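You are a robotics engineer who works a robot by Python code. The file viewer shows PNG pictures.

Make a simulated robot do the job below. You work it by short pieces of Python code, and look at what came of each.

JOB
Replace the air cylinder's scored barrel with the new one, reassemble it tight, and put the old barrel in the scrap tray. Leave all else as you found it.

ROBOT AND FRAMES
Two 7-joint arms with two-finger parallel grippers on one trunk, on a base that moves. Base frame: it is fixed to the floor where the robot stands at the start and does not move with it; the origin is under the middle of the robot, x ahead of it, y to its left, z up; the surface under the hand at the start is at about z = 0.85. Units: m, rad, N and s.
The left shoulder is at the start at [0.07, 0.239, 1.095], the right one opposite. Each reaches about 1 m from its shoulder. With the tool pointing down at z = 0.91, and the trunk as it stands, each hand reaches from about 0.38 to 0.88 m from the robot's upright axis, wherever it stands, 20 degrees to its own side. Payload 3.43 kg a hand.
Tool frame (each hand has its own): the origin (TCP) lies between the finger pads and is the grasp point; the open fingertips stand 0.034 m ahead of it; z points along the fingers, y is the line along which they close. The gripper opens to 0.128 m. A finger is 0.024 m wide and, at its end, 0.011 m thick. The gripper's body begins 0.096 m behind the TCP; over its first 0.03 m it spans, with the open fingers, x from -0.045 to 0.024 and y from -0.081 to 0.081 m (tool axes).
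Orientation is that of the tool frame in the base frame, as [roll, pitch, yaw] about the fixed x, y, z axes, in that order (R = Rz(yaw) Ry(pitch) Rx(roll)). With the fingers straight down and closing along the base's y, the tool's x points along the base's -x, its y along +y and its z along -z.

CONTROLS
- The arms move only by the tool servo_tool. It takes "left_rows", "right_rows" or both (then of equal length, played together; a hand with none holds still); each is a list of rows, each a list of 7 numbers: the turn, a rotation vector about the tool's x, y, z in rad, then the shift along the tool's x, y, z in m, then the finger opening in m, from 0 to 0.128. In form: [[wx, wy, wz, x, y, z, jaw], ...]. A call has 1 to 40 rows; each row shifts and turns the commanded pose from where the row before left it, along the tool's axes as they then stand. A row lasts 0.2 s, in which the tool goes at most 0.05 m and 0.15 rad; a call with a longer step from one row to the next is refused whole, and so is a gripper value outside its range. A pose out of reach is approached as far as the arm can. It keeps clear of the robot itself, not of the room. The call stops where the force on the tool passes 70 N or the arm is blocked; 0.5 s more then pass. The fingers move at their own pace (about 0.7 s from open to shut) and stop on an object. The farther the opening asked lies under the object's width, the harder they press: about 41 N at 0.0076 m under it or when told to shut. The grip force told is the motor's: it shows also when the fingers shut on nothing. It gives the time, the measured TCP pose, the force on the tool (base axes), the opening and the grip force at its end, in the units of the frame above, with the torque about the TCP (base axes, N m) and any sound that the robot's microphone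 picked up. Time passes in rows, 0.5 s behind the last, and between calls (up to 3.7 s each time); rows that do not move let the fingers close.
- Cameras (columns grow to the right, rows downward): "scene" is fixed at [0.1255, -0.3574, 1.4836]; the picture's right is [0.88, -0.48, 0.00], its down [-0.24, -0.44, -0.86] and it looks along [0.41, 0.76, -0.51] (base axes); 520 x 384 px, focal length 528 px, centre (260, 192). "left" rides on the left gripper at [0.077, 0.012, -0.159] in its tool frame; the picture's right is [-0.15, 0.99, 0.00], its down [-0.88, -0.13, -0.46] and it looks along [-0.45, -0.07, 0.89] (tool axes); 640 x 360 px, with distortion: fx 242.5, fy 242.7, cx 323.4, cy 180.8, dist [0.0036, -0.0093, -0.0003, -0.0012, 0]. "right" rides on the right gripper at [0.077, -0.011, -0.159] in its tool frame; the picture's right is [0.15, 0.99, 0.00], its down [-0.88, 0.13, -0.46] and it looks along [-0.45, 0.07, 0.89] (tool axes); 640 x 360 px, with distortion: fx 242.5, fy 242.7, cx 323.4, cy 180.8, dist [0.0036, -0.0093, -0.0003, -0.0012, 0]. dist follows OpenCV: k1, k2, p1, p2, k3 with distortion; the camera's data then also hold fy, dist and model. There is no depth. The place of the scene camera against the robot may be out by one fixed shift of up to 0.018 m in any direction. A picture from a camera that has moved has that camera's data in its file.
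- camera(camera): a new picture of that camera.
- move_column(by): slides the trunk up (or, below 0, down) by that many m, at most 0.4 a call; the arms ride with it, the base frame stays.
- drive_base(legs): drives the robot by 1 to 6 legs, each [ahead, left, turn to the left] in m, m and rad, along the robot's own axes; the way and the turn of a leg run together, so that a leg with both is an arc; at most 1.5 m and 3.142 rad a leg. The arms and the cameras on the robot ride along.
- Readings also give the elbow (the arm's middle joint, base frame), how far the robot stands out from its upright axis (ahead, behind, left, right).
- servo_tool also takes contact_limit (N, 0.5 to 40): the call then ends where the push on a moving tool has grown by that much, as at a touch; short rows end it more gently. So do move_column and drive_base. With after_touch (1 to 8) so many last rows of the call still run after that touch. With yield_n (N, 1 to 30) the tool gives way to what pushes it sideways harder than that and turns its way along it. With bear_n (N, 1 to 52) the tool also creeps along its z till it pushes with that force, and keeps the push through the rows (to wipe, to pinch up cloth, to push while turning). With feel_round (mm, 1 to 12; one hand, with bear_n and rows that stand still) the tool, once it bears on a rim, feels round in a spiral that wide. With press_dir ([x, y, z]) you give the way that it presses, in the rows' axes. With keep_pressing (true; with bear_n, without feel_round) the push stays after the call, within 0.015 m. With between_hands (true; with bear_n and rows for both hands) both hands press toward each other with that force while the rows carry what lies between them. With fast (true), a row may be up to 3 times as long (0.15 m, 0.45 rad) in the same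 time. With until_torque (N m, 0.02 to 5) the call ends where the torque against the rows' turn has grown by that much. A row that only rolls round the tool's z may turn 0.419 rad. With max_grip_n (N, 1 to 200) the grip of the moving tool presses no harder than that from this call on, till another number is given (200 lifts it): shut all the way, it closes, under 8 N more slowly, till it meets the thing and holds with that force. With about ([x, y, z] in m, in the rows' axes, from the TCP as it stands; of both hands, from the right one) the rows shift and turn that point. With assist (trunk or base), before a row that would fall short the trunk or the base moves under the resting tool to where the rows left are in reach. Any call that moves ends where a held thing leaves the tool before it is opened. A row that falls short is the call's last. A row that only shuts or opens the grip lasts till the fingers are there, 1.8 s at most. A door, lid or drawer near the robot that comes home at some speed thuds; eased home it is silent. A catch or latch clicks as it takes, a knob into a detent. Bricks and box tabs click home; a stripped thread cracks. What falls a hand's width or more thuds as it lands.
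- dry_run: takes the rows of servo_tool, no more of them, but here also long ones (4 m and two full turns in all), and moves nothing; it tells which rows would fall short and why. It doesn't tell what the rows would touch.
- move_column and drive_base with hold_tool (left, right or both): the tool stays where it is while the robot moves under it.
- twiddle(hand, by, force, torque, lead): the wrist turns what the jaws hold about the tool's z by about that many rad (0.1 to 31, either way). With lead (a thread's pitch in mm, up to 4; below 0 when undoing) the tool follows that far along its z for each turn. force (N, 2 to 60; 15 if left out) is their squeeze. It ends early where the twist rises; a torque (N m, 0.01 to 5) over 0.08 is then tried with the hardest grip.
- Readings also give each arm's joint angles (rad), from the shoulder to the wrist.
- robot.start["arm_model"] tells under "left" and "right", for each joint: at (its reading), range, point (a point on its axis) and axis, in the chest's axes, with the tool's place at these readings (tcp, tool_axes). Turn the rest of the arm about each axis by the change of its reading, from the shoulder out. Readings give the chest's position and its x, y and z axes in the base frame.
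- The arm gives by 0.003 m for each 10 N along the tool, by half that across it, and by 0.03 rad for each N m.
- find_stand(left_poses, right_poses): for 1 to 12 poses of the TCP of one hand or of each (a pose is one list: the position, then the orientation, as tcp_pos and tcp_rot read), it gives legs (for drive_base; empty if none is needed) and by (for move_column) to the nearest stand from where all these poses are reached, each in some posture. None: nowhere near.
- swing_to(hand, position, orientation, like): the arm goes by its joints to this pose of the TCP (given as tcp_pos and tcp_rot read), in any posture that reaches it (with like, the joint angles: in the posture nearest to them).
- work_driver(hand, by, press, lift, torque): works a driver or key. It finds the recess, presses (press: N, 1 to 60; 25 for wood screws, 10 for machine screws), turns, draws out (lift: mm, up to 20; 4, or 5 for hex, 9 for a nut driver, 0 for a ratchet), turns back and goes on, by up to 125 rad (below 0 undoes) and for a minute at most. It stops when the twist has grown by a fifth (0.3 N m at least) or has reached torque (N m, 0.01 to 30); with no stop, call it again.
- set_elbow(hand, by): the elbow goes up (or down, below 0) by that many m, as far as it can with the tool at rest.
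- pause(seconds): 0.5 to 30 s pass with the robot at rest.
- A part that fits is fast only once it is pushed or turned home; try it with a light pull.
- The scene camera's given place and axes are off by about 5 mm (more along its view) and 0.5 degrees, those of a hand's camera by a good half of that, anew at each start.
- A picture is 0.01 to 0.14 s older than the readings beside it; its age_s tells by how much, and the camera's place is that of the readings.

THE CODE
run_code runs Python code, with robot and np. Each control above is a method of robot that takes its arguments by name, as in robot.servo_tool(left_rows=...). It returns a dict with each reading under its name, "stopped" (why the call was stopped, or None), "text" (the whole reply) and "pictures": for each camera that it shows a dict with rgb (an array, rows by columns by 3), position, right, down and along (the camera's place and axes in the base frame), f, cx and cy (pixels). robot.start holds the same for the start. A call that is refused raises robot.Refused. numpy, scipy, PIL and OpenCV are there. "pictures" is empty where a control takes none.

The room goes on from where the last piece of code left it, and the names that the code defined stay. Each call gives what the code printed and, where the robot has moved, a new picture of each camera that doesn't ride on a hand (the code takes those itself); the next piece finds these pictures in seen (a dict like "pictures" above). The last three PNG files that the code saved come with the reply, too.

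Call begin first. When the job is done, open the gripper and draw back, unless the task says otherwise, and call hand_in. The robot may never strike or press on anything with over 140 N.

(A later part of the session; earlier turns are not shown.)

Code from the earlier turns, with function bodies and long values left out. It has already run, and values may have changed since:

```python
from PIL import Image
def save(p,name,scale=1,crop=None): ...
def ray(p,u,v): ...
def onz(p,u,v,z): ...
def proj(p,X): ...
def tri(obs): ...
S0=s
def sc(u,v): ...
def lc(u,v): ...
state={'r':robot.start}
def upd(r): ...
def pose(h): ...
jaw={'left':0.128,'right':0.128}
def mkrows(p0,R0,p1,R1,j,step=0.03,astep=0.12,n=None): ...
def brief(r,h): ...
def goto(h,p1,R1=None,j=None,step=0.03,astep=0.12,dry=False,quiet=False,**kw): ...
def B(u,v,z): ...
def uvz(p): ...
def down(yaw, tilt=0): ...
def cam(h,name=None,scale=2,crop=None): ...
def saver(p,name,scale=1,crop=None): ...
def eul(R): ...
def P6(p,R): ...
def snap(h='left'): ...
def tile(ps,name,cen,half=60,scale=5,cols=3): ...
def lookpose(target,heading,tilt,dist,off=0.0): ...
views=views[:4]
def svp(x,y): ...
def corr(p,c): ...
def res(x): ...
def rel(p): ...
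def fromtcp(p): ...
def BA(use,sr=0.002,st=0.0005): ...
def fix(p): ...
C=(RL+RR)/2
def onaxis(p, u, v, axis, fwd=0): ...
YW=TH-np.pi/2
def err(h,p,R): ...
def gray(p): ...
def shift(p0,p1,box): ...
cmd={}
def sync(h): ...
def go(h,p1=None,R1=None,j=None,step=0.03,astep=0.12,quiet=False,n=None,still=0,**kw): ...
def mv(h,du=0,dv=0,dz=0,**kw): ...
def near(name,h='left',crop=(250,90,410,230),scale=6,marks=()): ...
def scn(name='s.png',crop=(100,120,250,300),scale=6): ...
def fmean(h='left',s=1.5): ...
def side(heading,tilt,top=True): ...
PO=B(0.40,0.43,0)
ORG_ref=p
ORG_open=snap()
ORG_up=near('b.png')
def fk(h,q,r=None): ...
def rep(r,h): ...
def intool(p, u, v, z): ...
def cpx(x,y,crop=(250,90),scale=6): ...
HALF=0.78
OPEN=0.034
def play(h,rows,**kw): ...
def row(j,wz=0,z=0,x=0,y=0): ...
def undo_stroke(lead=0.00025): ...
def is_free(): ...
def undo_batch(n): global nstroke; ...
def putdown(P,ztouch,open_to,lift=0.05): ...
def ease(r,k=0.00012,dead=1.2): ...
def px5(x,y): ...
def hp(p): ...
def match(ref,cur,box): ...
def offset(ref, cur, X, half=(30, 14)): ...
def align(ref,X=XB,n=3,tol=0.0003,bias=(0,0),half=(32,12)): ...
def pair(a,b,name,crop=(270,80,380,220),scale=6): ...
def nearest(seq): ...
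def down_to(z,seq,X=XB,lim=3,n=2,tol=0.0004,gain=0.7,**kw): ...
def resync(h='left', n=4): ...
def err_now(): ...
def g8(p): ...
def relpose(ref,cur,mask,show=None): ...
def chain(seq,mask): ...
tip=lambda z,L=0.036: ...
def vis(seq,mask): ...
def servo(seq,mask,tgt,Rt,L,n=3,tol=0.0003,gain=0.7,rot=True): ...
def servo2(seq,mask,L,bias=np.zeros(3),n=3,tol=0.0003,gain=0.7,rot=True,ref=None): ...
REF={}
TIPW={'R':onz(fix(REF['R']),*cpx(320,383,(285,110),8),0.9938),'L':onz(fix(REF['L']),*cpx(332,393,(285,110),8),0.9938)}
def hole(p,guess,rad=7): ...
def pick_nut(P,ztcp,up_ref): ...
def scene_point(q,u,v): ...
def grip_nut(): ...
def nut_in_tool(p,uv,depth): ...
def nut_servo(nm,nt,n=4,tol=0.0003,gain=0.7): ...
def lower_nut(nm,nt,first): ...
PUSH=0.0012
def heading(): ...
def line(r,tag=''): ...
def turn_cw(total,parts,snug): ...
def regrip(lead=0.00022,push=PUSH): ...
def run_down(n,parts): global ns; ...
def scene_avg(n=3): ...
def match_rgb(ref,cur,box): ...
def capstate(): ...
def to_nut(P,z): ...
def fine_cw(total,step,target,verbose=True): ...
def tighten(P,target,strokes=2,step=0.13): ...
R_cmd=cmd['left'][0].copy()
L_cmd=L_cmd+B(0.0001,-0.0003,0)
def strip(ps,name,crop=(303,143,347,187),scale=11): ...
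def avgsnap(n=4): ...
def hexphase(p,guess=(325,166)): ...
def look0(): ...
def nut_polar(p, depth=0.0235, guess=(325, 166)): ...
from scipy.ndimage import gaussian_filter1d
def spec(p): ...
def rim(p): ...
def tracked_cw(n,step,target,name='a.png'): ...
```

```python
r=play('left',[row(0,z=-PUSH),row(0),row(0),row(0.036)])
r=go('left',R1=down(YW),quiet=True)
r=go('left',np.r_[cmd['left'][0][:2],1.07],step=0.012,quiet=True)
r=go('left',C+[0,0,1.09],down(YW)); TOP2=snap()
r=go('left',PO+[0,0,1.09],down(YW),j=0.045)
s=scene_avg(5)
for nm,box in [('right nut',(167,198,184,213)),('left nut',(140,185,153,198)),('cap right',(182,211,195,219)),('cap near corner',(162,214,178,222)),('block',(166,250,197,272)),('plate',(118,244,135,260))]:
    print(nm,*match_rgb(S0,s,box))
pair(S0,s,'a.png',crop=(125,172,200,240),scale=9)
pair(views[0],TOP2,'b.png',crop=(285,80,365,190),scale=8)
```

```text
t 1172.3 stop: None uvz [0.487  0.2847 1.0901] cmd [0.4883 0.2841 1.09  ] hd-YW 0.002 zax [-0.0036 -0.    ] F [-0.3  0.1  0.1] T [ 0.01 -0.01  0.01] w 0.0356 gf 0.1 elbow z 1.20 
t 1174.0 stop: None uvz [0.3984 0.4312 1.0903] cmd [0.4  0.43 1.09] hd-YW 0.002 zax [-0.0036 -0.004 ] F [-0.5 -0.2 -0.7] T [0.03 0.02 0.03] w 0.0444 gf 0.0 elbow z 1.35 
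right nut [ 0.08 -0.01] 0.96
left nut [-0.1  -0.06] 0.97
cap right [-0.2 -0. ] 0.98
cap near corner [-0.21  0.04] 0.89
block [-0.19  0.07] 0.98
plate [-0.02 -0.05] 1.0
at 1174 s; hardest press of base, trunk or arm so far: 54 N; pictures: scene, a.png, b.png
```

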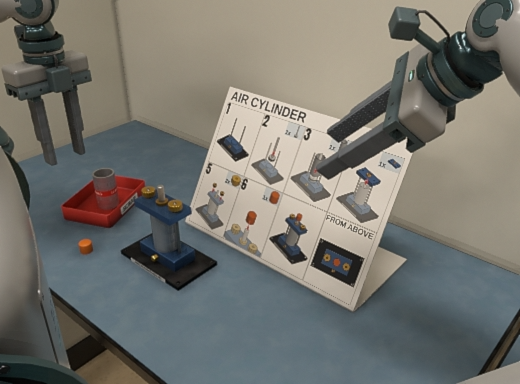

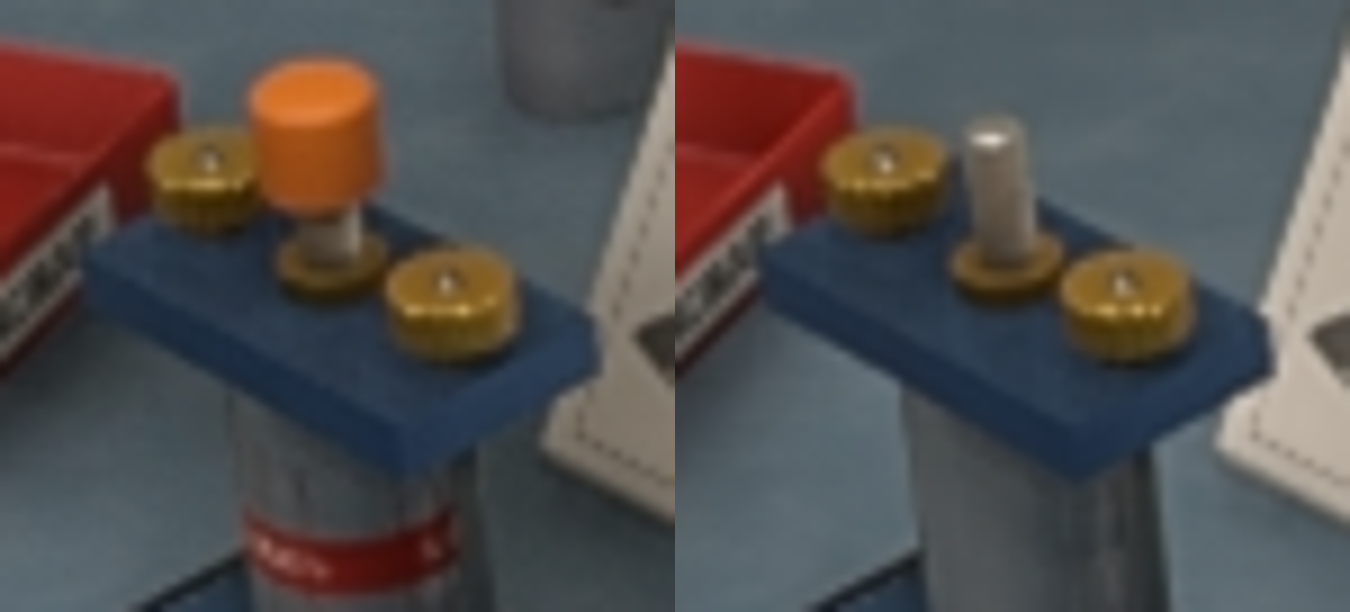

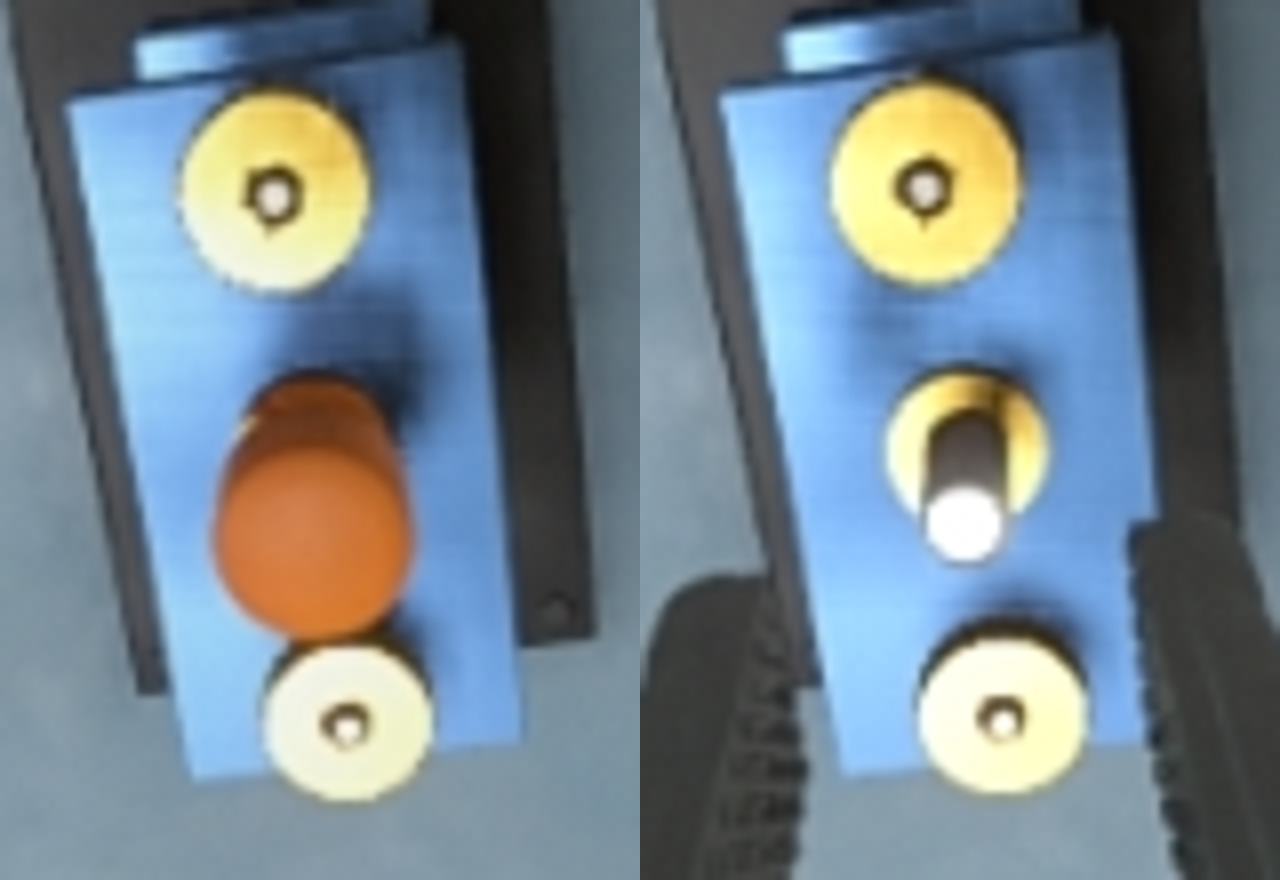

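```python
r=go('left',np.r_[R_cmd[:2],1.08],down(YW),j=0.036,quiet=True)
to_nut(R_cmd,1.0168)
r=go('left',R1=down(YW+HALF),j=OPEN,astep=0.14,still=2,quiet=True); before=avgsnap()
r=go('left',R1=down(YW+0.3),still=2,quiet=True)
keep=cmd['left']
r=upd(robot.twiddle(hand='left',by=0.7,force=41,torque=0.45,lead=1.0)); sync('left'); rep(r,'left'); jaw['left']=r['left_grip_width']
print(r['text'])
```

```text
meas-cmd [-1.2  0.2  1.2] [ 1.  -0.6  0.4]
t 1196.2 stop: None uvz [0.4882 0.2471 1.0173] cmd [0.4882 0.2471 1.0173] hd-YW -0.452 zax [-0.0063 -0.0025] F [ 0.3 -0.1  0.7] T [0.   0.01 0.01] w 0.0372 gf 0.1 elbow z 1.17 fingers rolled: 0.698 | strokes: 2
time_s: 1196.2
left_tcp_pos: [0.3708, 0.4024, 1.0173]
left_tcp_rot: [-3.137, 0.005, 1.477]
left_contact_force: [0.3, 0.0, 0.7]
left_mean force: [-0.13, 0.39, 0.03]
left_wrist_torque: [0.0, 0.01, 0.01]
left_grip_width: 0.0372
left_grip_force: 0.1
left_joint angles: [0.815, 1.379, -0.614, 2.424, 1.646, -1.806, -0.675]
left_elbow: [0.1642, 0.6551, 1.172]
right_tcp_pos: [0.5212, 0.1284, 1.1892]
right_tcp_rot: [2.712, -0.699, 2.639]
right_contact_force: [0.2, -0.7, -0.3]
right_mean force: [0.02, -0.04, 0.04]
right_wrist_torque: [0.01, 0.0, 0.0]
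right_grip_width: 0.0602
right_grip_force: 0.1
right_joint angles: [1.642, 0.297, -1.311, 1.627, -0.991, 1.21, -1.154]
right_elbow: [0.4889, -0.3362, 1.2617]
trunk travel left (down, up): [-0.701, 0.239]
robot x, y, heading: [-0.0008, -0.0006, 0.0]
stands out: [0.654, 0.299, 0.738, 0.406]
chest position: [0.005, 0.0022, 1.2219]
chest axes: [[1.0, 0.0, -0.0035], [0.0, 1.0, -0.0017], [0.0035, 0.0017, 1.0]]
hardest press of base, trunk or arm so far: 54 N
stops so far: 1
fingers rolled: 0.698
strokes: 2
at 1196 s; hardest press of base, trunk or arm so far: 54 N; pictures: scene
```

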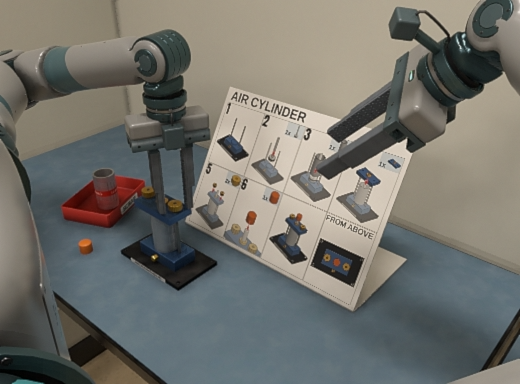

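```python
def teeth(p):
    th=np.radians(np.arange(360)); win=np.clip(np.cos(th),0,1); c=(rim(p)*win*np.exp(-23j*th)).sum()
    hd=np.degrees(np.arctan2(-p['R'][1,0],-p['R'][0,0])-YW-HALF)
    return round(float(np.degrees(-np.angle(c))/23),1),round(float(abs(c)),1),round(float(hd),1)
def look_teeth():
    if jaw['left']==0: play('left',[row(0,z=-PUSH),row(0),row(OPEN)])
    go('left',R1=down(YW+HALF),j=OPEN,astep=0.14,still=2,quiet=True); t=teeth(avgsnap(3)); print('teeth (deg, amp, hand deg)',t); return t
print('before',teeth(before))
cmd['left']=(np.r_[R_cmd[:2],1.0168]+B(-0.0003,0,0),cmd['left'][1])
look_teeth()
def trial(hd0,n=12,step=0.05):
    go('left',R1=down(YW+hd0),still=2,quiet=True); r=play('left',[row(0),row(0),row(0,z=PUSH),row(0)])
    out=[(0,r['left_grip_width'])]
    for i in range(n):
        r=play('left',[row(0,wz=step),row(0)]); out.append((r['left_wrist_torque'][2],r['left_grip_width']))
        if 'heard' in r['text']: print(r['text'])
        if r['stopped'] or out[-1][0]>0.5: break
    print(' '.join('%.2f/%.1f'%(a,b*1000) for a,b in out))
    return look_teeth()
for k in range(2): trial(0.7)
```

```text
before (-7.0, 4.6, -0.1)
teeth (deg, amp, hand deg) (-3.4, 4.6, -0.1)
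0.00/23.5 0.07/23.5 0.12/23.4 0.24/23.1 0.33/23.2 0.43/23.3 0.39/23.8 0.35/23.7 0.29/23.8 0.27/23.7 0.21/23.8 0.18/23.8 0.14/23.7
teeth (deg, amp, hand deg) (0.5, 4.0, -0.2)
0.00/23.8 0.10/23.7 0.08/23.3 0.08/23.2 0.19/23.3 0.35/23.3 0.43/23.2 0.42/23.3 0.38/23.8 0.30/23.9 0.23/23.9 0.23/23.9 0.19/23.6
teeth (deg, amp, hand deg) (3.6, 4.9, 0.0)
at 1223 s; hardest press of base, trunk or arm so far: 54 N; pictures: scene
```

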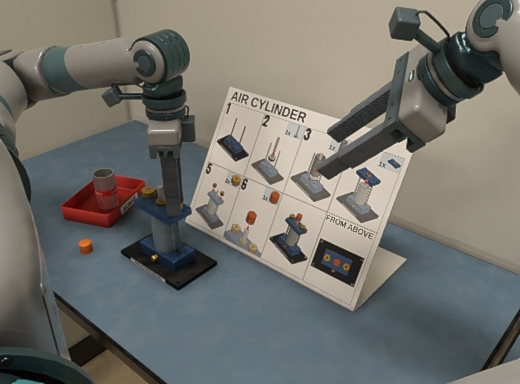

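```python
for k in range(3): trial(0.62-0.05*k,n=10)
to_nut(L_cmd,1.0168)
look_teeth()
for k in range(4): trial(0.7,n=13)
```

```text
0.00/23.3 0.11/23.2 0.11/23.4 0.14/23.3 0.23/23.4 0.31/23.5 0.43/23.6 0.40/23.4 0.31/23.5 0.34/23.6 0.25/23.8
teeth (deg, amp, hand deg) (7.1, 3.7, -0.1)
0.00/23.6 0.08/23.5 0.07/23.4 0.11/23.3 0.25/23.3 0.33/23.3 0.43/23.4 0.40/23.7 0.39/23.6 0.34/23.7 0.30/24.0
teeth (deg, amp, hand deg) (-4.4, 4.3, -0.0)
0.00/23.7 0.13/23.6 0.11/23.3 0.13/22.9 0.19/22.8 0.30/23.3 0.35/23.2 0.45/23.3 0.36/23.2 0.34/23.6 0.29/23.6
teeth (deg, amp, hand deg) (-0.8, 4.6, -0.3)
   meas-cmd [-0.5  0.6  0.2] [-1.  -5.6  1.4]
teeth (deg, amp, hand deg) (3.5, 3.5, -0.0)
0.00/23.6 0.16/23.6 0.16/23.6 0.11/23.5 0.11/23.4 0.17/23.3 0.23/23.2 0.36/23.2 0.44/23.3 0.27/23.4 0.34/23.5 0.35/23.6 0.32/23.8 0.27/23.8
teeth (deg, amp, hand deg) (-4.5, 3.5, 0.3)
0.00/23.5 0.31/23.6 0.29/23.6 0.22/23.8 0.19/23.5 0.14/23.4 0.10/23.5 0.12/23.3 0.18/23.2 0.33/23.4 0.33/23.4 0.38/23.5 0.35/23.4 0.30/23.5
teeth (deg, amp, hand deg) (-0.6, 3.4, 0.4)
0.00/22.8 0.44/22.9 0.34/23.7 0.30/23.4 0.22/23.5 0.24/23.9 0.22/23.8 0.17/23.8 0.12/23.7 0.02/23.3 0.15/23.2 0.20/23.5 0.35/23.7 0.33/23.8
teeth (deg, amp, hand deg) (7.4, 4.1, 0.4)
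0.00/23.0 0.18/23.0 0.37/23.3 0.35/23.4 0.39/23.3 0.32/23.7 0.36/23.8 0.29/23.5 0.20/23.8 0.19/23.7 0.16/23.6 0.12/23.5 0.16/23.2 0.35/23.5
teeth (deg, amp, hand deg) (-7.7, 3.3, 0.4)
at 1319 s; hardest press of base, trunk or arm so far: 54 N; pictures: scene
```

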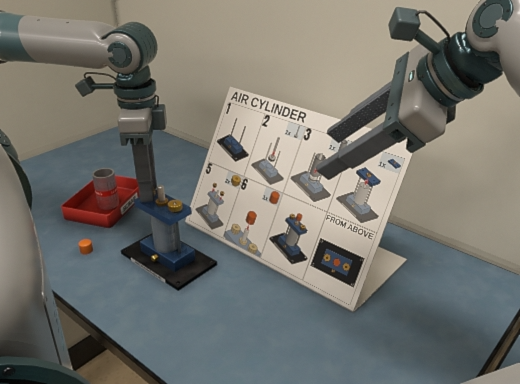

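```python
r=go('left',R1=down(YW),j=0.036,astep=0.14,quiet=True)
r=go('left',np.r_[cmd['left'][0][:2],1.075],step=0.012,quiet=True); err_now()
r=go('left',C+[0,0,1.075],down(YW),j=0.024,quiet=True); err_now()
r=go('left',C+[0,0,1.056],step=0.005,contact_limit=3); err_now()
REF['C']=near('a.png',crop=(285,110,365,210),scale=8); s=capstate()
r=go('left',C+[0,0,1.08],quiet=True)
r=go('left',PO+[0,0,1.08],j=0.045,quiet=True)
r=go('left',PO+[0,0,0.936]); err_now()
XO=PO+[0,0,0.87]
p,d=align(ORG_up,XO,n=2,half=(16,18),tol=0.0005)
r=go('left',np.r_[cmd['left'][0][:2],0.8868],step=0.006,contact_limit=3)
p,d=align(ORG_open,XO,n=3,half=(17,20),tol=0.0004)
pair(ORG_open,p,'b.png',crop=(285,120,365,200),scale=8)
```

```text
meas-cmd [-2.  -0.2 -1.5] [ 1.  -3.6  8.4]
   meas-cmd [ 0.1 -2.1 -1.2] [ 0.  -1.6  8.4]
t 1325.0 stop: None uvz [0.488  0.2841 1.055 ] cmd [0.4883 0.2841 1.056 ] hd-YW 0.008 zax [0.0016 0.    ] F [ 0.4 -0.  -0.3] T [-0.01  0.    0.03] w 0.0242 gf 0.0 elbow z 1.20 
   meas-cmd [-0.3  0.  -1. ] [ 0.  -1.6  8.4]
   cap right end [-0.2   0.13] 0.99  left end [ 0.05 -0.15] 0.92  plate [-0.   -0.05] 1.0
t 1328.9 stop: None uvz [0.3987 0.4284 0.9356] cmd [0.4   0.43  0.936] hd-YW 0.008 zax [0.0006 0.    ] F [-0.2  0.2  0.4] T [-0.01  0.03  0.03] w 0.0451 gf 0.1 elbow z 1.32 
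   meas-cmd [-1.3 -1.6 -0.4] [ 0.  -0.6  8.4]
   off mm [1.2  1.46] cc 0.98 z 0.9356 ref z 0.9359
   off mm [ 0.21 -0.22] cc 0.99 z 0.9346 ref z 0.9359
t 1331.9 stop: None uvz [0.4002 0.4333 0.8868] cmd [0.4012 0.4315 0.8868] hd-YW 0.008 zax [0.0026 0.001 ] F [-0.4  0.9 -0.4] T [-0.01 -0.02 -0.01] w 0.0451 gf 0.1 elbow z 1.30 
   off mm [ 0.13 -3.24] cc 0.93 z 0.8868 ref z 0.8856
   off mm [-0.02 -0.21] cc 0.98 z 0.8864 ref z 0.8856
at 1332 s; hardest press of base, trunk or arm so far: 54 N; pictures: scene, a.png, b.png
```

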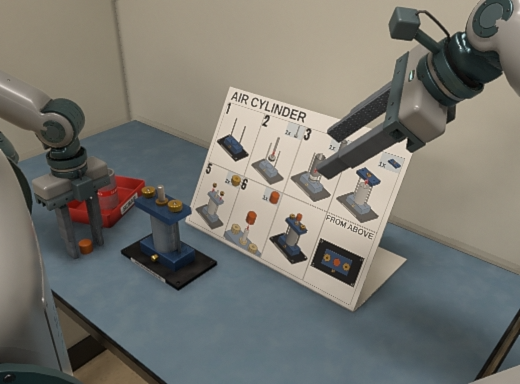

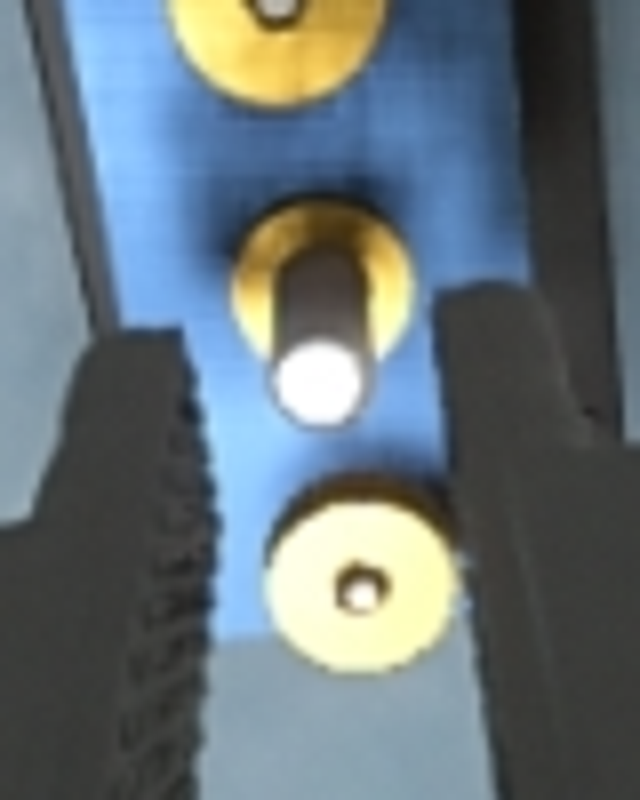

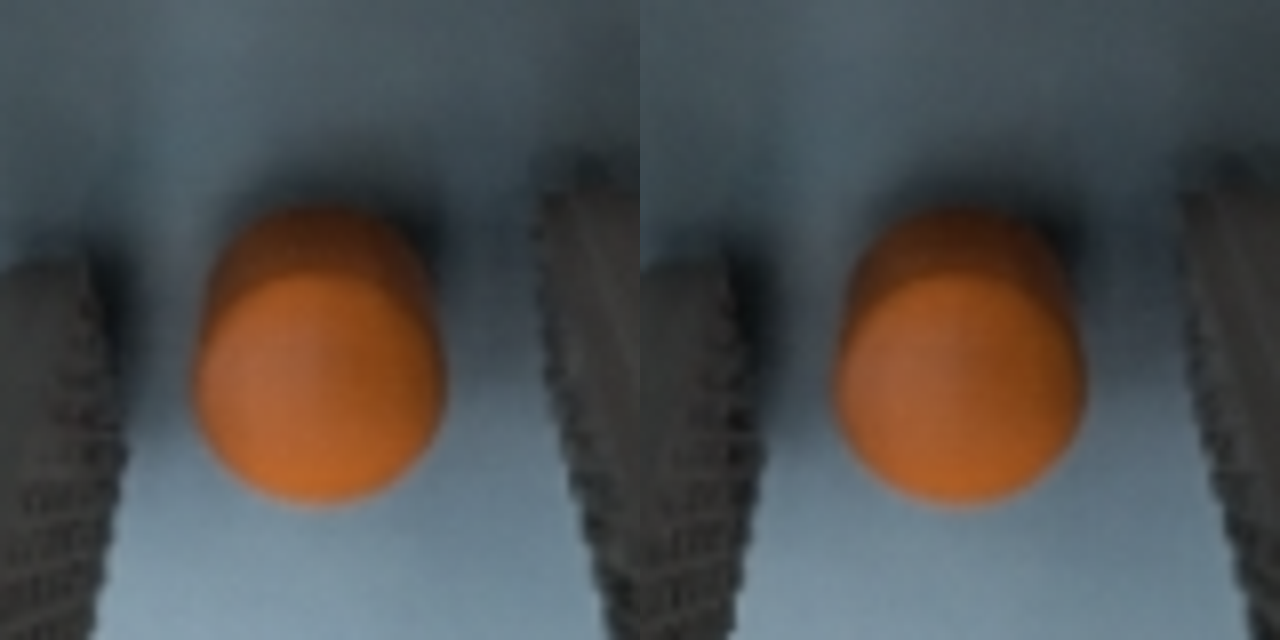

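```python
r=go('left',j=0.028,still=1,quiet=True); r=go('left',j=0.0,still=2,max_grip_n=200)
assert 0.021<r['left_grip_width']<0.026
r=mv('left',dz=0.02,step=0.005,quiet=True)
p=snap(); pair(ORG_ref,p,'b.png',crop=(285,120,365,200),scale=8)
e=nut_in_tool(p,cpx(322,205,(285,120),8),0.0367); f=nut_in_tool(p,cpx(322,507,(285,120),8),0.0155)
print('front bottom edge',e,'far top edge',f,'middle',(e+f)/2)
TIPW['C']=onz(fix(REF['C']),*cpx(319,383,(285,110),8),1.015); print(uvz(TIPW['C']),REF['C']['R'].T@(TIPW['C']-REF['C']['tcp']))
nt=np.array([(e+f)[0]/2,-0.0002,0.0367-0.016])
r=go('left',np.r_[cmd['left'][0][:2],1.085],quiet=True)
r=go('left',C+[0,0,1.085],down(YW-0.005),quiet=True)
r=go('left',C+[0,0,1.057],step=0.005,contact_limit=3); err_now()
p,d=nut_servo('C',nt)
pair(REF['C'],p,'a.png',crop=(285,110,365,210),scale=8); scn();
```

```text
t 1334.1 stop: None uvz [0.4007 0.4275 0.8866] cmd [0.4013 0.4282 0.8868] hd-YW 0.008 zax [0.0056 0.004 ] F [ 1.2 -0.1  0.5] T [-0.02  0.02  0.01] w 0.024 gf 41.1 elbow z 1.30 
front bottom edge [0.0126 0.0017 0.0367] far top edge [-0.0118 -0.0019  0.0155] middle [ 0.0004 -0.0001  0.0261]
[0.4876 0.2846 1.015 ] [ 0.0005 -0.0004  0.04  ]
t 1341.3 stop: None uvz [0.4874 0.2829 1.0564] cmd [0.4883 0.2841 1.057 ] hd-YW -0.001 zax [0.0056 0.003 ] F [-0.3  0.5  0.4] T [-0.01 -0.02 -0.02] w 0.024 gf 41.2 elbow z 1.21 
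   meas-cmd [-0.8 -1.1 -0.6] [ 3.  -5.6  4.4]
   tip - nut bottom, mm [ 0.78  0.07 -4.7 ] tilt [5.4 0.4] (153, 0.08)
   tip - nut bottom, mm [ 0.11  0.17 -4.76] tilt [5.1 0.5] (153, 0.07)
at 1342 s; hardest press of base, trunk or arm so far: 54 N; pictures: scene, b.png, a.png, s.png
```

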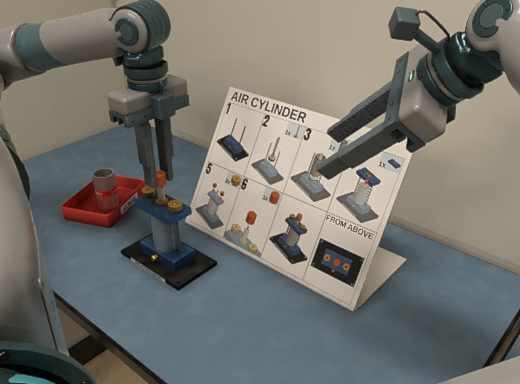

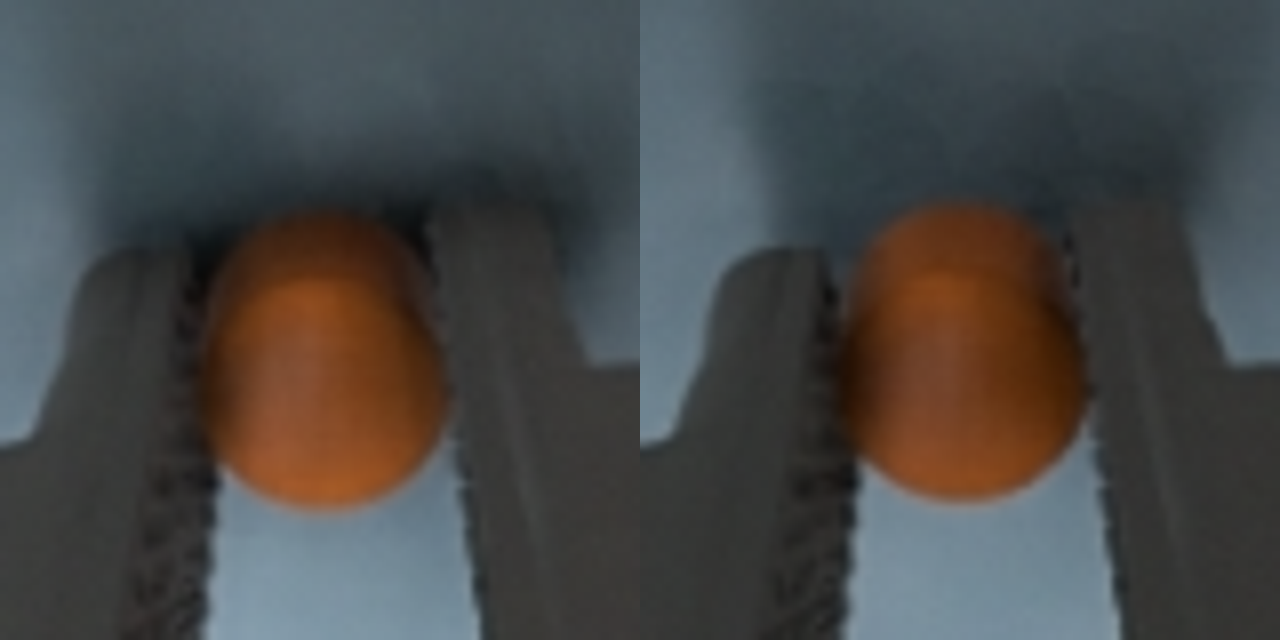

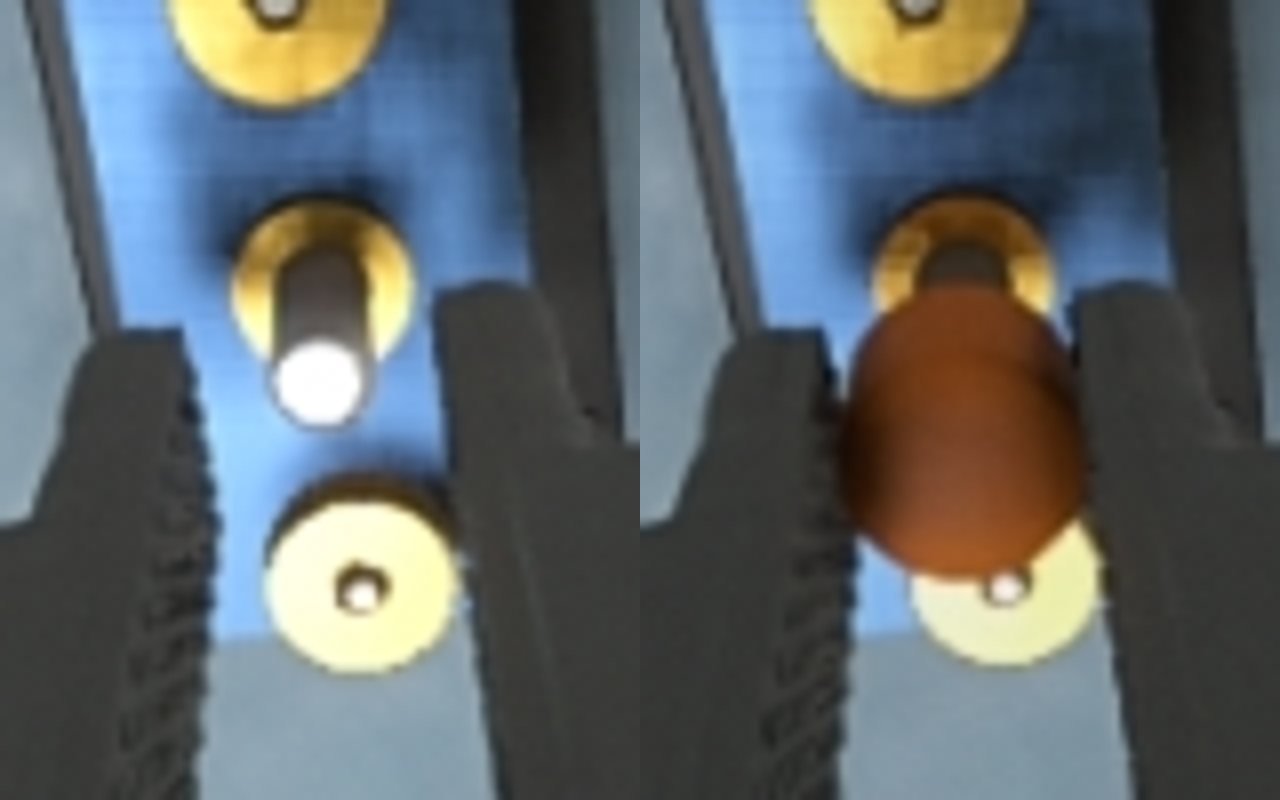

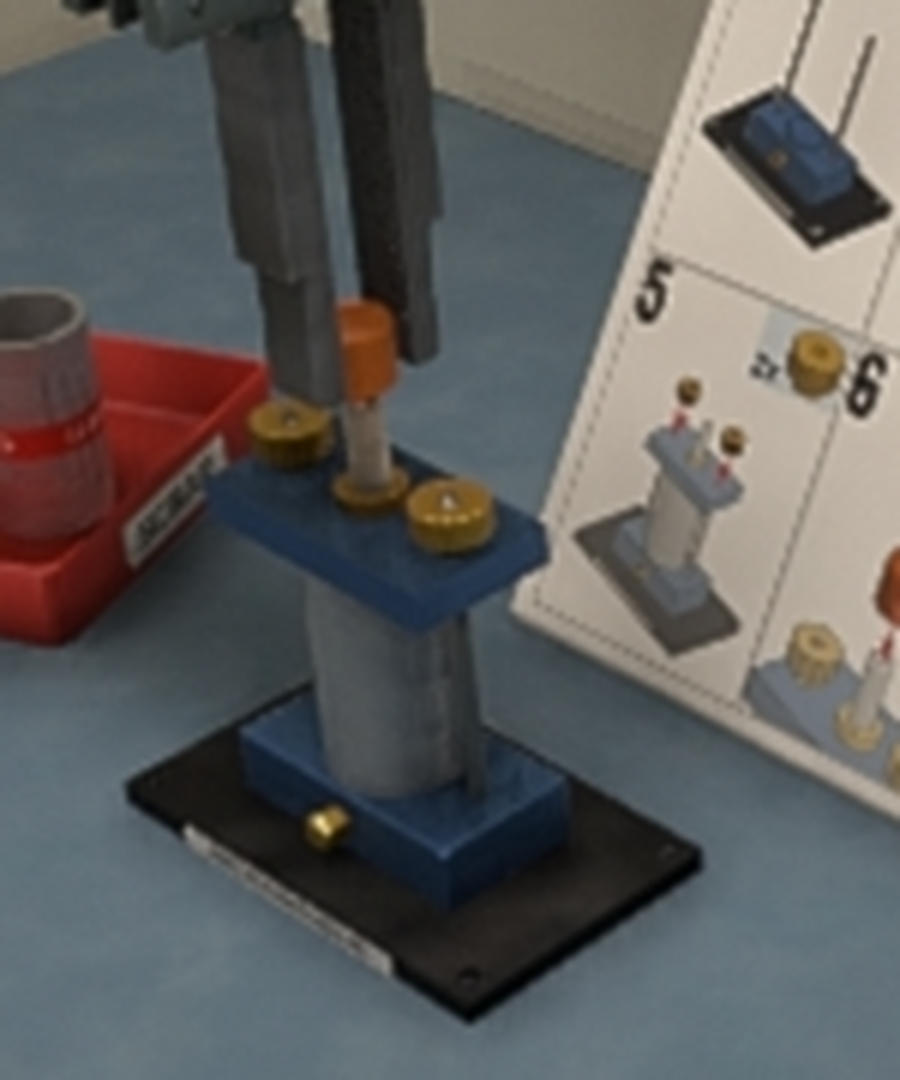

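```python
nt[0]=0.0009
r=mv('left',dz=-0.003,step=0.001,contact_limit=3)
p,d=nut_servo('C',nt,n=3,tol=0.0004,gain=0.6)
for i in range(14):
    c=ease(r)
    r=mv('left',du=c[0],dv=c[1],dz=-0.0015,step=0.00075,still=4)
    if r['stopped'] or r['left_contact_force'][2]>5: break
p,d=nut_servo('C',nt,n=0); scn();
```

```text
t 1343.0 stop: None uvz [0.4886 0.2839 1.0555] cmd [0.4888 0.2841 1.054 ] hd-YW 0.001 zax [0.0036 0.003 ] F [-0.9 -0.  -1. ] T [-0.01 -0.02 -0.05] w 0.024 gf 40.8 elbow z 1.21 
   tip - nut bottom, mm [-0.03 -0.73 -2.41] tilt [4.9 1. ] (153, 0.06)
   tip - nut bottom, mm [-0.01  0.04 -2.3 ] tilt [5.1 0.8] (153, 0.08)
t 1344.9 stop: None uvz [0.4872 0.2836 1.0533] cmd [0.4888 0.2837 1.0525] hd-YW 0.000 zax [0.0046 0.001 ] F [ 0.7 -0.3 -1.4] T [0.01 0.02 0.  ] w 0.024 gf 41.5 elbow z 1.21 
t 1346.4 stop: None uvz [0.4882 0.2837 1.0506] cmd [0.4888 0.2837 1.051 ] hd-YW -0.002 zax [0.0046 0.001 ] F [-0.2 -0.5 -0.8] T [ 0.02 -0.03  0.  ] w 0.024 gf 40.8 elbow z 1.21 
t 1347.9 stop: None uvz [0.4884 0.2836 1.0501] cmd [0.4888 0.2837 1.0495] hd-YW -0.002 zax [0.0046 0.001 ] F [-0.6 -1.   0.3] T [0.01 0.01 0.  ] w 0.024 gf 41.0 elbow z 1.21 
t 1349.4 stop: None uvz [0.4883 0.2844 1.0479] cmd [0.4888 0.2837 1.048 ] hd-YW 0.001 zax [0.0066 0.    ] F [ 0.8 -1.9  1.3] T [-0.02 -0.    0.01] w 0.024 gf 41.1 elbow z 1.21 
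t 1350.9 stop: None uvz [0.4879 0.2829 1.0477] cmd [0.4888 0.2834 1.0465] hd-YW 0.001 zax [0.0066 0.002 ] F [-0.7  0.7  1.2] T [-0.02 -0.02 -0.02] w 0.024 gf 41.3 elbow z 1.21 
t 1352.4 stop: None uvz [0.489  0.2833 1.0464] cmd [0.4888 0.2834 1.045 ] hd-YW 0.002 zax [0.0046 0.002 ] F [-0.6  0.4  3.7] T [ 0.    0.03 -0.01] w 0.024 gf 40.8 elbow z 1.21 
t 1353.9 stop: None uvz [0.487  0.283  1.0447] cmd [0.4888 0.2834 1.0435] hd-YW 0.001 zax [0.0056 0.    ] F [-0.5 -1.2  4. ] T [-0.02  0.01 -0.02] w 0.024 gf 41.3 elbow z 1.21 
t 1355.4 stop: None uvz [0.4868 0.2832 1.0444] cmd [0.4888 0.2834 1.042 ] hd-YW 0.001 zax [0.0056 0.    ] F [ 0.4 -1.1  5.4] T [-0.   -0.04  0.04] w 0.024 gf 40.8 elbow z 1.21 
   tip - nut bottom, mm [-0.07 -0.14  6.66] tilt [4.7 2.4] (150, 0.14)
at 1355 s; hardest press of base, trunk or arm so far: 54 N; pictures: scene, s.png
```

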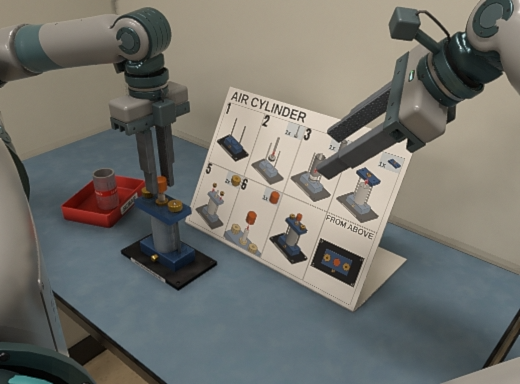

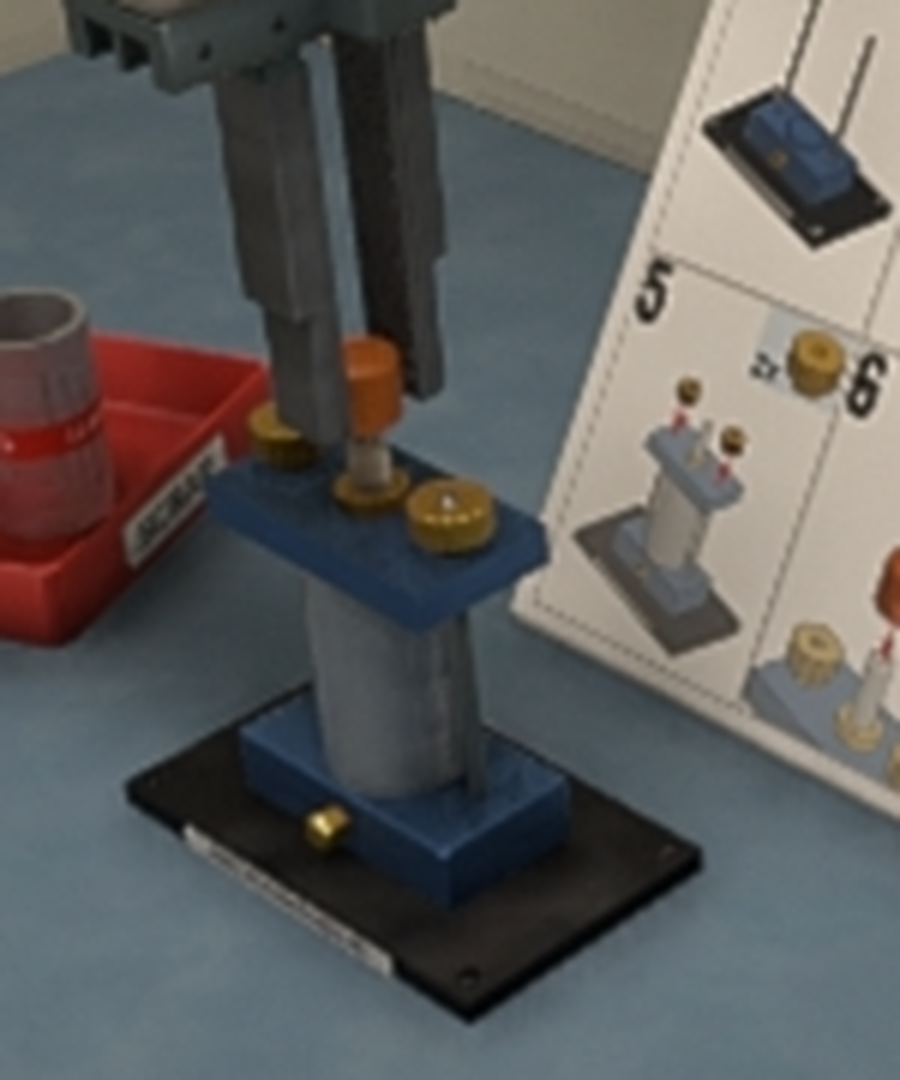

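```python
for i in range(14):
    c=ease(r)
    r=mv('left',du=c[0],dv=c[1],dz=-0.001,still=4)
    if r['stopped'] or r['left_contact_force'][2]>20: break
p,d=nut_servo('C',nt,n=0); scn(); pair(ORG_ref,p,'b.png',crop=(285,120,365,200),scale=8)
```

```text
t 1356.5 stop: None uvz [0.4883 0.2833 1.0438] cmd [0.4888 0.2834 1.041 ] hd-YW 0.001 zax [0.0056 0.    ] F [ 1.1 -2.1  7.2] T [-0.06  0.01 -0.02] w 0.024 gf 41.0 elbow z 1.21 
t 1357.6 stop: None uvz [0.4883 0.2845 1.0428] cmd [0.4888 0.2832 1.04  ] hd-YW 0.002 zax [0.0106 0.    ] F [ 0.4 -1.   9.3] T [-0.03 -0.03  0.03] w 0.024 gf 41.0 elbow z 1.21 
t 1358.7 stop: None uvz [0.4884 0.2847 1.0425] cmd [0.4888 0.2832 1.039 ] hd-YW 0.002 zax [0.0096 0.    ] F [-0.3 -1.8 10.6] T [-0.02 -0.02 -0.04] w 0.024 gf 40.9 elbow z 1.21 
t 1359.8 stop: None uvz [0.4878 0.2838 1.0428] cmd [0.4888 0.283  1.038 ] hd-YW 0.001 zax [0.0086 0.003 ] F [ 1.5  0.1 12.9] T [ 0.03 -0.03  0.  ] w 0.024 gf 41.2 elbow z 1.21 
t 1360.9 stop: None uvz [0.4879 0.2838 1.0428] cmd [0.489 0.283 1.037] hd-YW 0.001 zax [0.0086 0.003 ] F [-0.6  0.6 12.6] T [ 0.04 -0.01  0.02] w 0.024 gf 40.9 elbow z 1.21 
t 1362.0 stop: None uvz [0.4893 0.2825 1.0393] cmd [0.489 0.283 1.036] hd-YW 0.001 zax [0.0076 0.001 ] F [-0.3 -0.7  9.9] T [0.01 0.02 0.  ] w 0.024 gf 40.9 elbow z 1.21 heard: snap
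t 1363.1 stop: None uvz [0.4892 0.2828 1.0389] cmd [0.489 0.283 1.035] hd-YW -0.001 zax [0.0066 0.001 ] F [-0.2 -0.2 10.3] T [ 0.    0.01 -0.01] w 0.024 gf 41.0 elbow z 1.21 
t 1364.2 stop: None uvz [0.4881 0.2841 1.0369] cmd [0.489 0.283 1.034] hd-YW 0.003 zax [0.0076 0.002 ] F [ 1.1  0.8 10.3] T [ 0.01 -0.03  0.01] w 0.024 gf 41.2 elbow z 1.21 
t 1365.3 stop: None uvz [0.4881 0.2844 1.0368] cmd [0.489 0.283 1.033] hd-YW 0.003 zax [0.0086 0.    ] F [-0.7  0.3 13.4] T [-0.02  0.01  0.01] w 0.024 gf 40.7 elbow z 1.21 
t 1366.4 stop: None uvz [0.4881 0.2841 1.0368] cmd [0.489 0.283 1.032] hd-YW 0.001 zax [0.0096 0.004 ] F [ 0.1  0.9 13.4] T [ 0.04 -0.    0.  ] w 0.024 gf 40.9 elbow z 1.21 
t 1367.5 stop: None uvz [0.4881 0.284  1.0367] cmd [0.489 0.283 1.031] hd-YW 0.001 zax [0.0116 0.004 ] F [-0.3  1.6 19.2] T [ 0.09 -0.    0.02] w 0.024 gf 41.1 elbow z 1.21 
t 1368.6 stop: None uvz [0.4878 0.2842 1.0366] cmd [0.489  0.2832 1.03  ] hd-YW 0.001 zax [0.0116 0.002 ] F [ 0.3  0.8 20. ] T [ 0.05 -0.03 -0.02] w 0.024 gf 41.2 elbow z 1.21 
t 1369.7 stop: None uvz [0.4879 0.2844 1.0365] cmd [0.489  0.2832 1.029 ] hd-YW 0.001 zax [0.0116 0.    ] F [-0.4 -0.8 23.8] T [-0.01 -0.02  0.04] w 0.024 gf 41.2 elbow z 1.22 
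   tip - nut bottom, mm [-0.01  0.21 12.78] tilt [7.8 4.1] (150, 0.24)
at 1370 s; hardest press of base, trunk or arm so far: 54 N; pictures: scene, s.png, b.png
```

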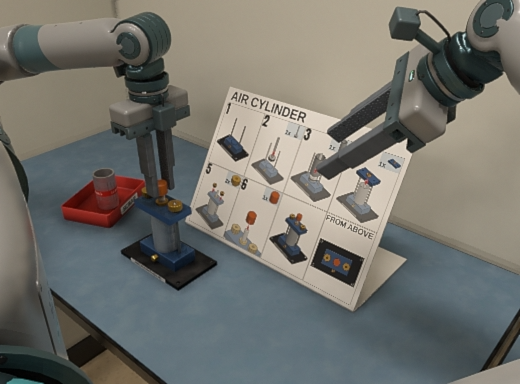

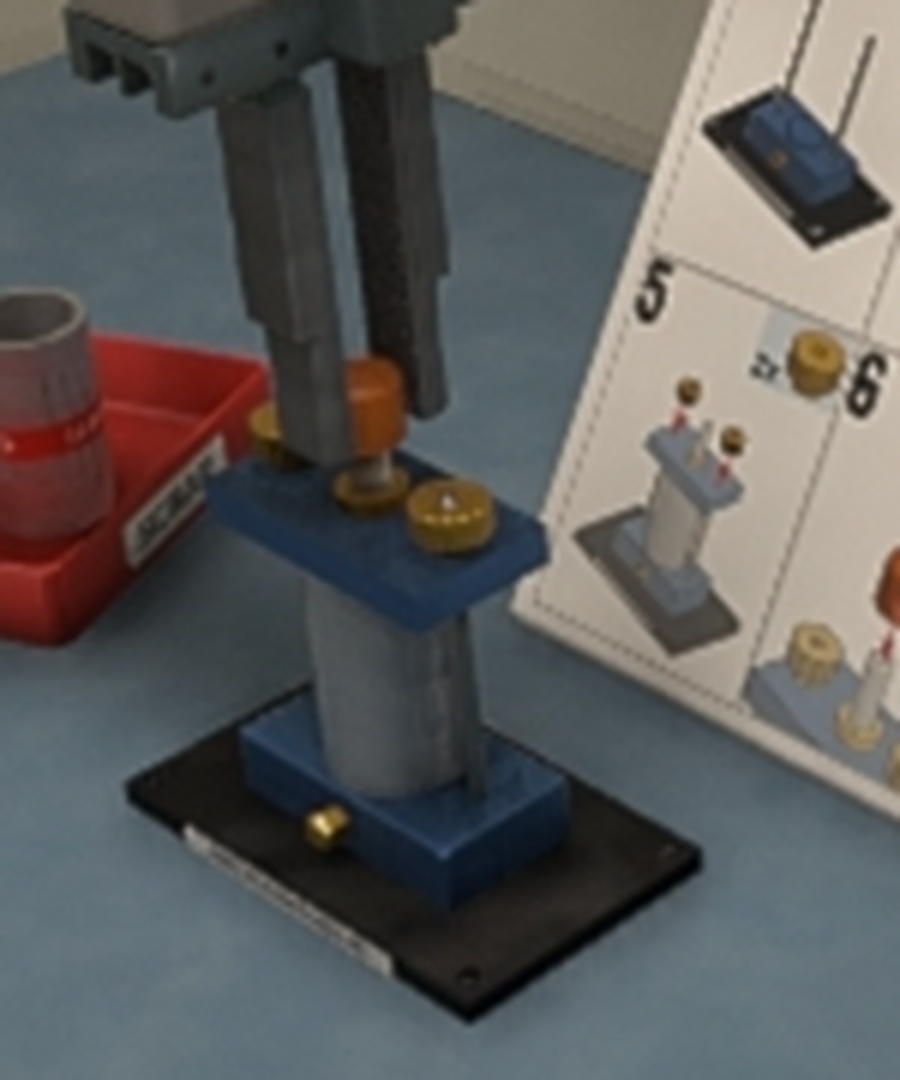

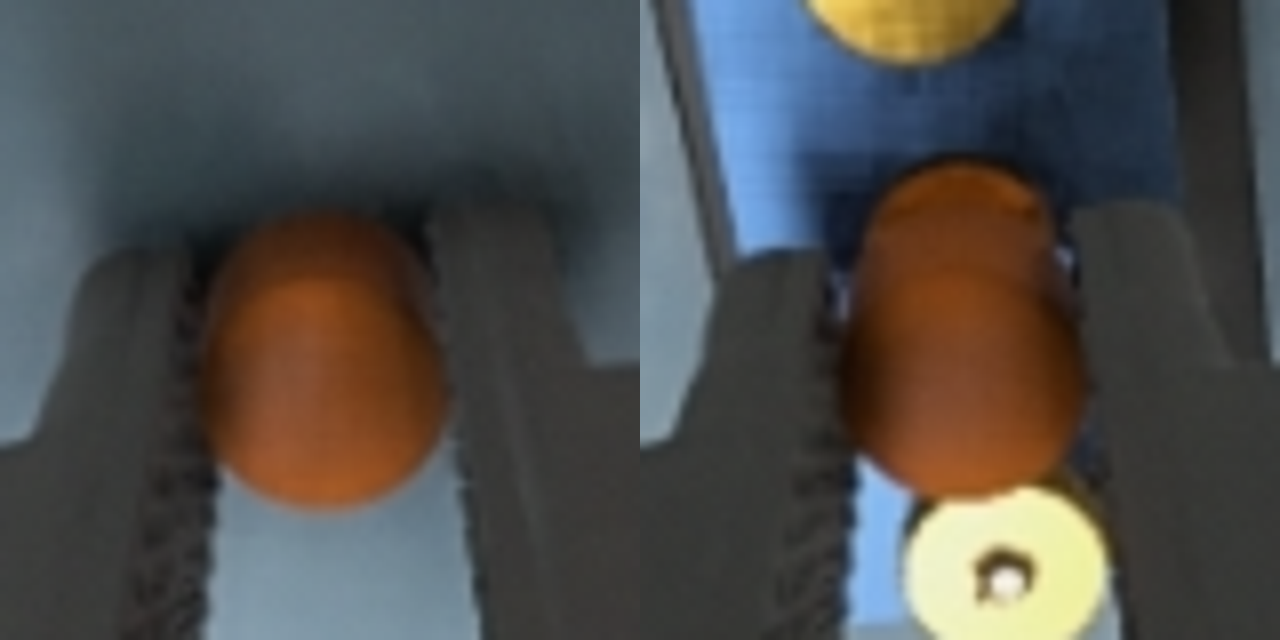

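```python
r=mv('left',dz=0.008,step=0.002,still=3)
r=mv('left',dz=0.02,step=0.002,still=4,contact_limit=6); print(fmean()); scn('a.png')
r=go('left',np.r_[cmd['left'][0][:2],1.041],step=0.002,still=2)
for i in range(6):
    r=mv('left',dz=-0.001,still=4)
    if r['left_contact_force'][2]>2: break
r=go('left',j=0.028,still=1,quiet=True); r=go('left',j=0.05,still=1,quiet=True)
r=go('left',np.r_[cmd['left'][0][:2],1.09],step=0.01)
r=go('left',j=0.128,still=2,quiet=True); TOP3=snap()
pair(views[0],TOP3,'b.png',crop=(285,80,365,190),scale=8)
```

```text
t 1371.4 stop: None uvz [0.4879 0.2838 1.0381] cmd [0.489  0.2832 1.037 ] hd-YW 0.000 zax [0.0066 0.    ] F [ 0.5 -1.3  2.9] T [-0.02 -0.03  0.02] w 0.024 gf 40.6 elbow z 1.22 
t 1374.6 stop: None uvz [0.4884 0.2833 1.0556] cmd [0.489  0.2832 1.057 ] hd-YW 0.000 zax [0.0066 0.002 ] F [-0.3 -0.4 -2.2] T [-0.01  0.03  0.  ] w 0.024 gf 41.0 elbow z 1.21 
(array([ 0.4675,  0.6793, -1.8   ]), array([-0.0035, -0.0094,  0.04  ]))
t 1378.5 stop: None uvz [0.4882 0.2823 1.0399] cmd [0.489  0.2832 1.041 ] hd-YW 0.001 zax [0.0056 0.004 ] F [-0.   0.8 -1.3] T [ 0.06 -0.04 -0.01] w 0.024 gf 40.9 elbow z 1.21 
t 1379.6 stop: None uvz [0.4874 0.283  1.0393] cmd [0.489  0.2832 1.04  ] hd-YW 0.000 zax [0.0036 0.004 ] F [-1.1  1.1 -0.5] T [ 0.05  0.01 -0.02] w 0.024 gf 41.2 elbow z 1.21 
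t 1380.7 stop: None uvz [0.4869 0.2831 1.0388] cmd [0.489  0.2832 1.039 ] hd-YW 0.002 zax [0.0076 0.001 ] F [ 0.7  1.1 -1. ] T [-0.01 -0.07  0.  ] w 0.024 gf 41.4 elbow z 1.21 
t 1381.8 stop: None uvz [0.4882 0.2834 1.0376] cmd [0.489  0.2832 1.038 ] hd-YW 0.002 zax [ 0.0076 -0.001 ] F [0.7 0.7 2.8] T [-0.01  0.01 -0.01] w 0.024 gf 41.1 elbow z 1.21 
t 1385.1 stop: None uvz [0.4892 0.2839 1.0911] cmd [0.489  0.2832 1.09  ] hd-YW 0.000 zax [0.0036 0.    ] F [ 0.3  0.5 -0.1] T [ 0.02 -0.02  0.  ] w 0.0501 gf 0.1 elbow z 1.19
at 1386 s; hardest press of base, trunk or arm so far: 54 N; pictures: scene, a.png, b.png
```

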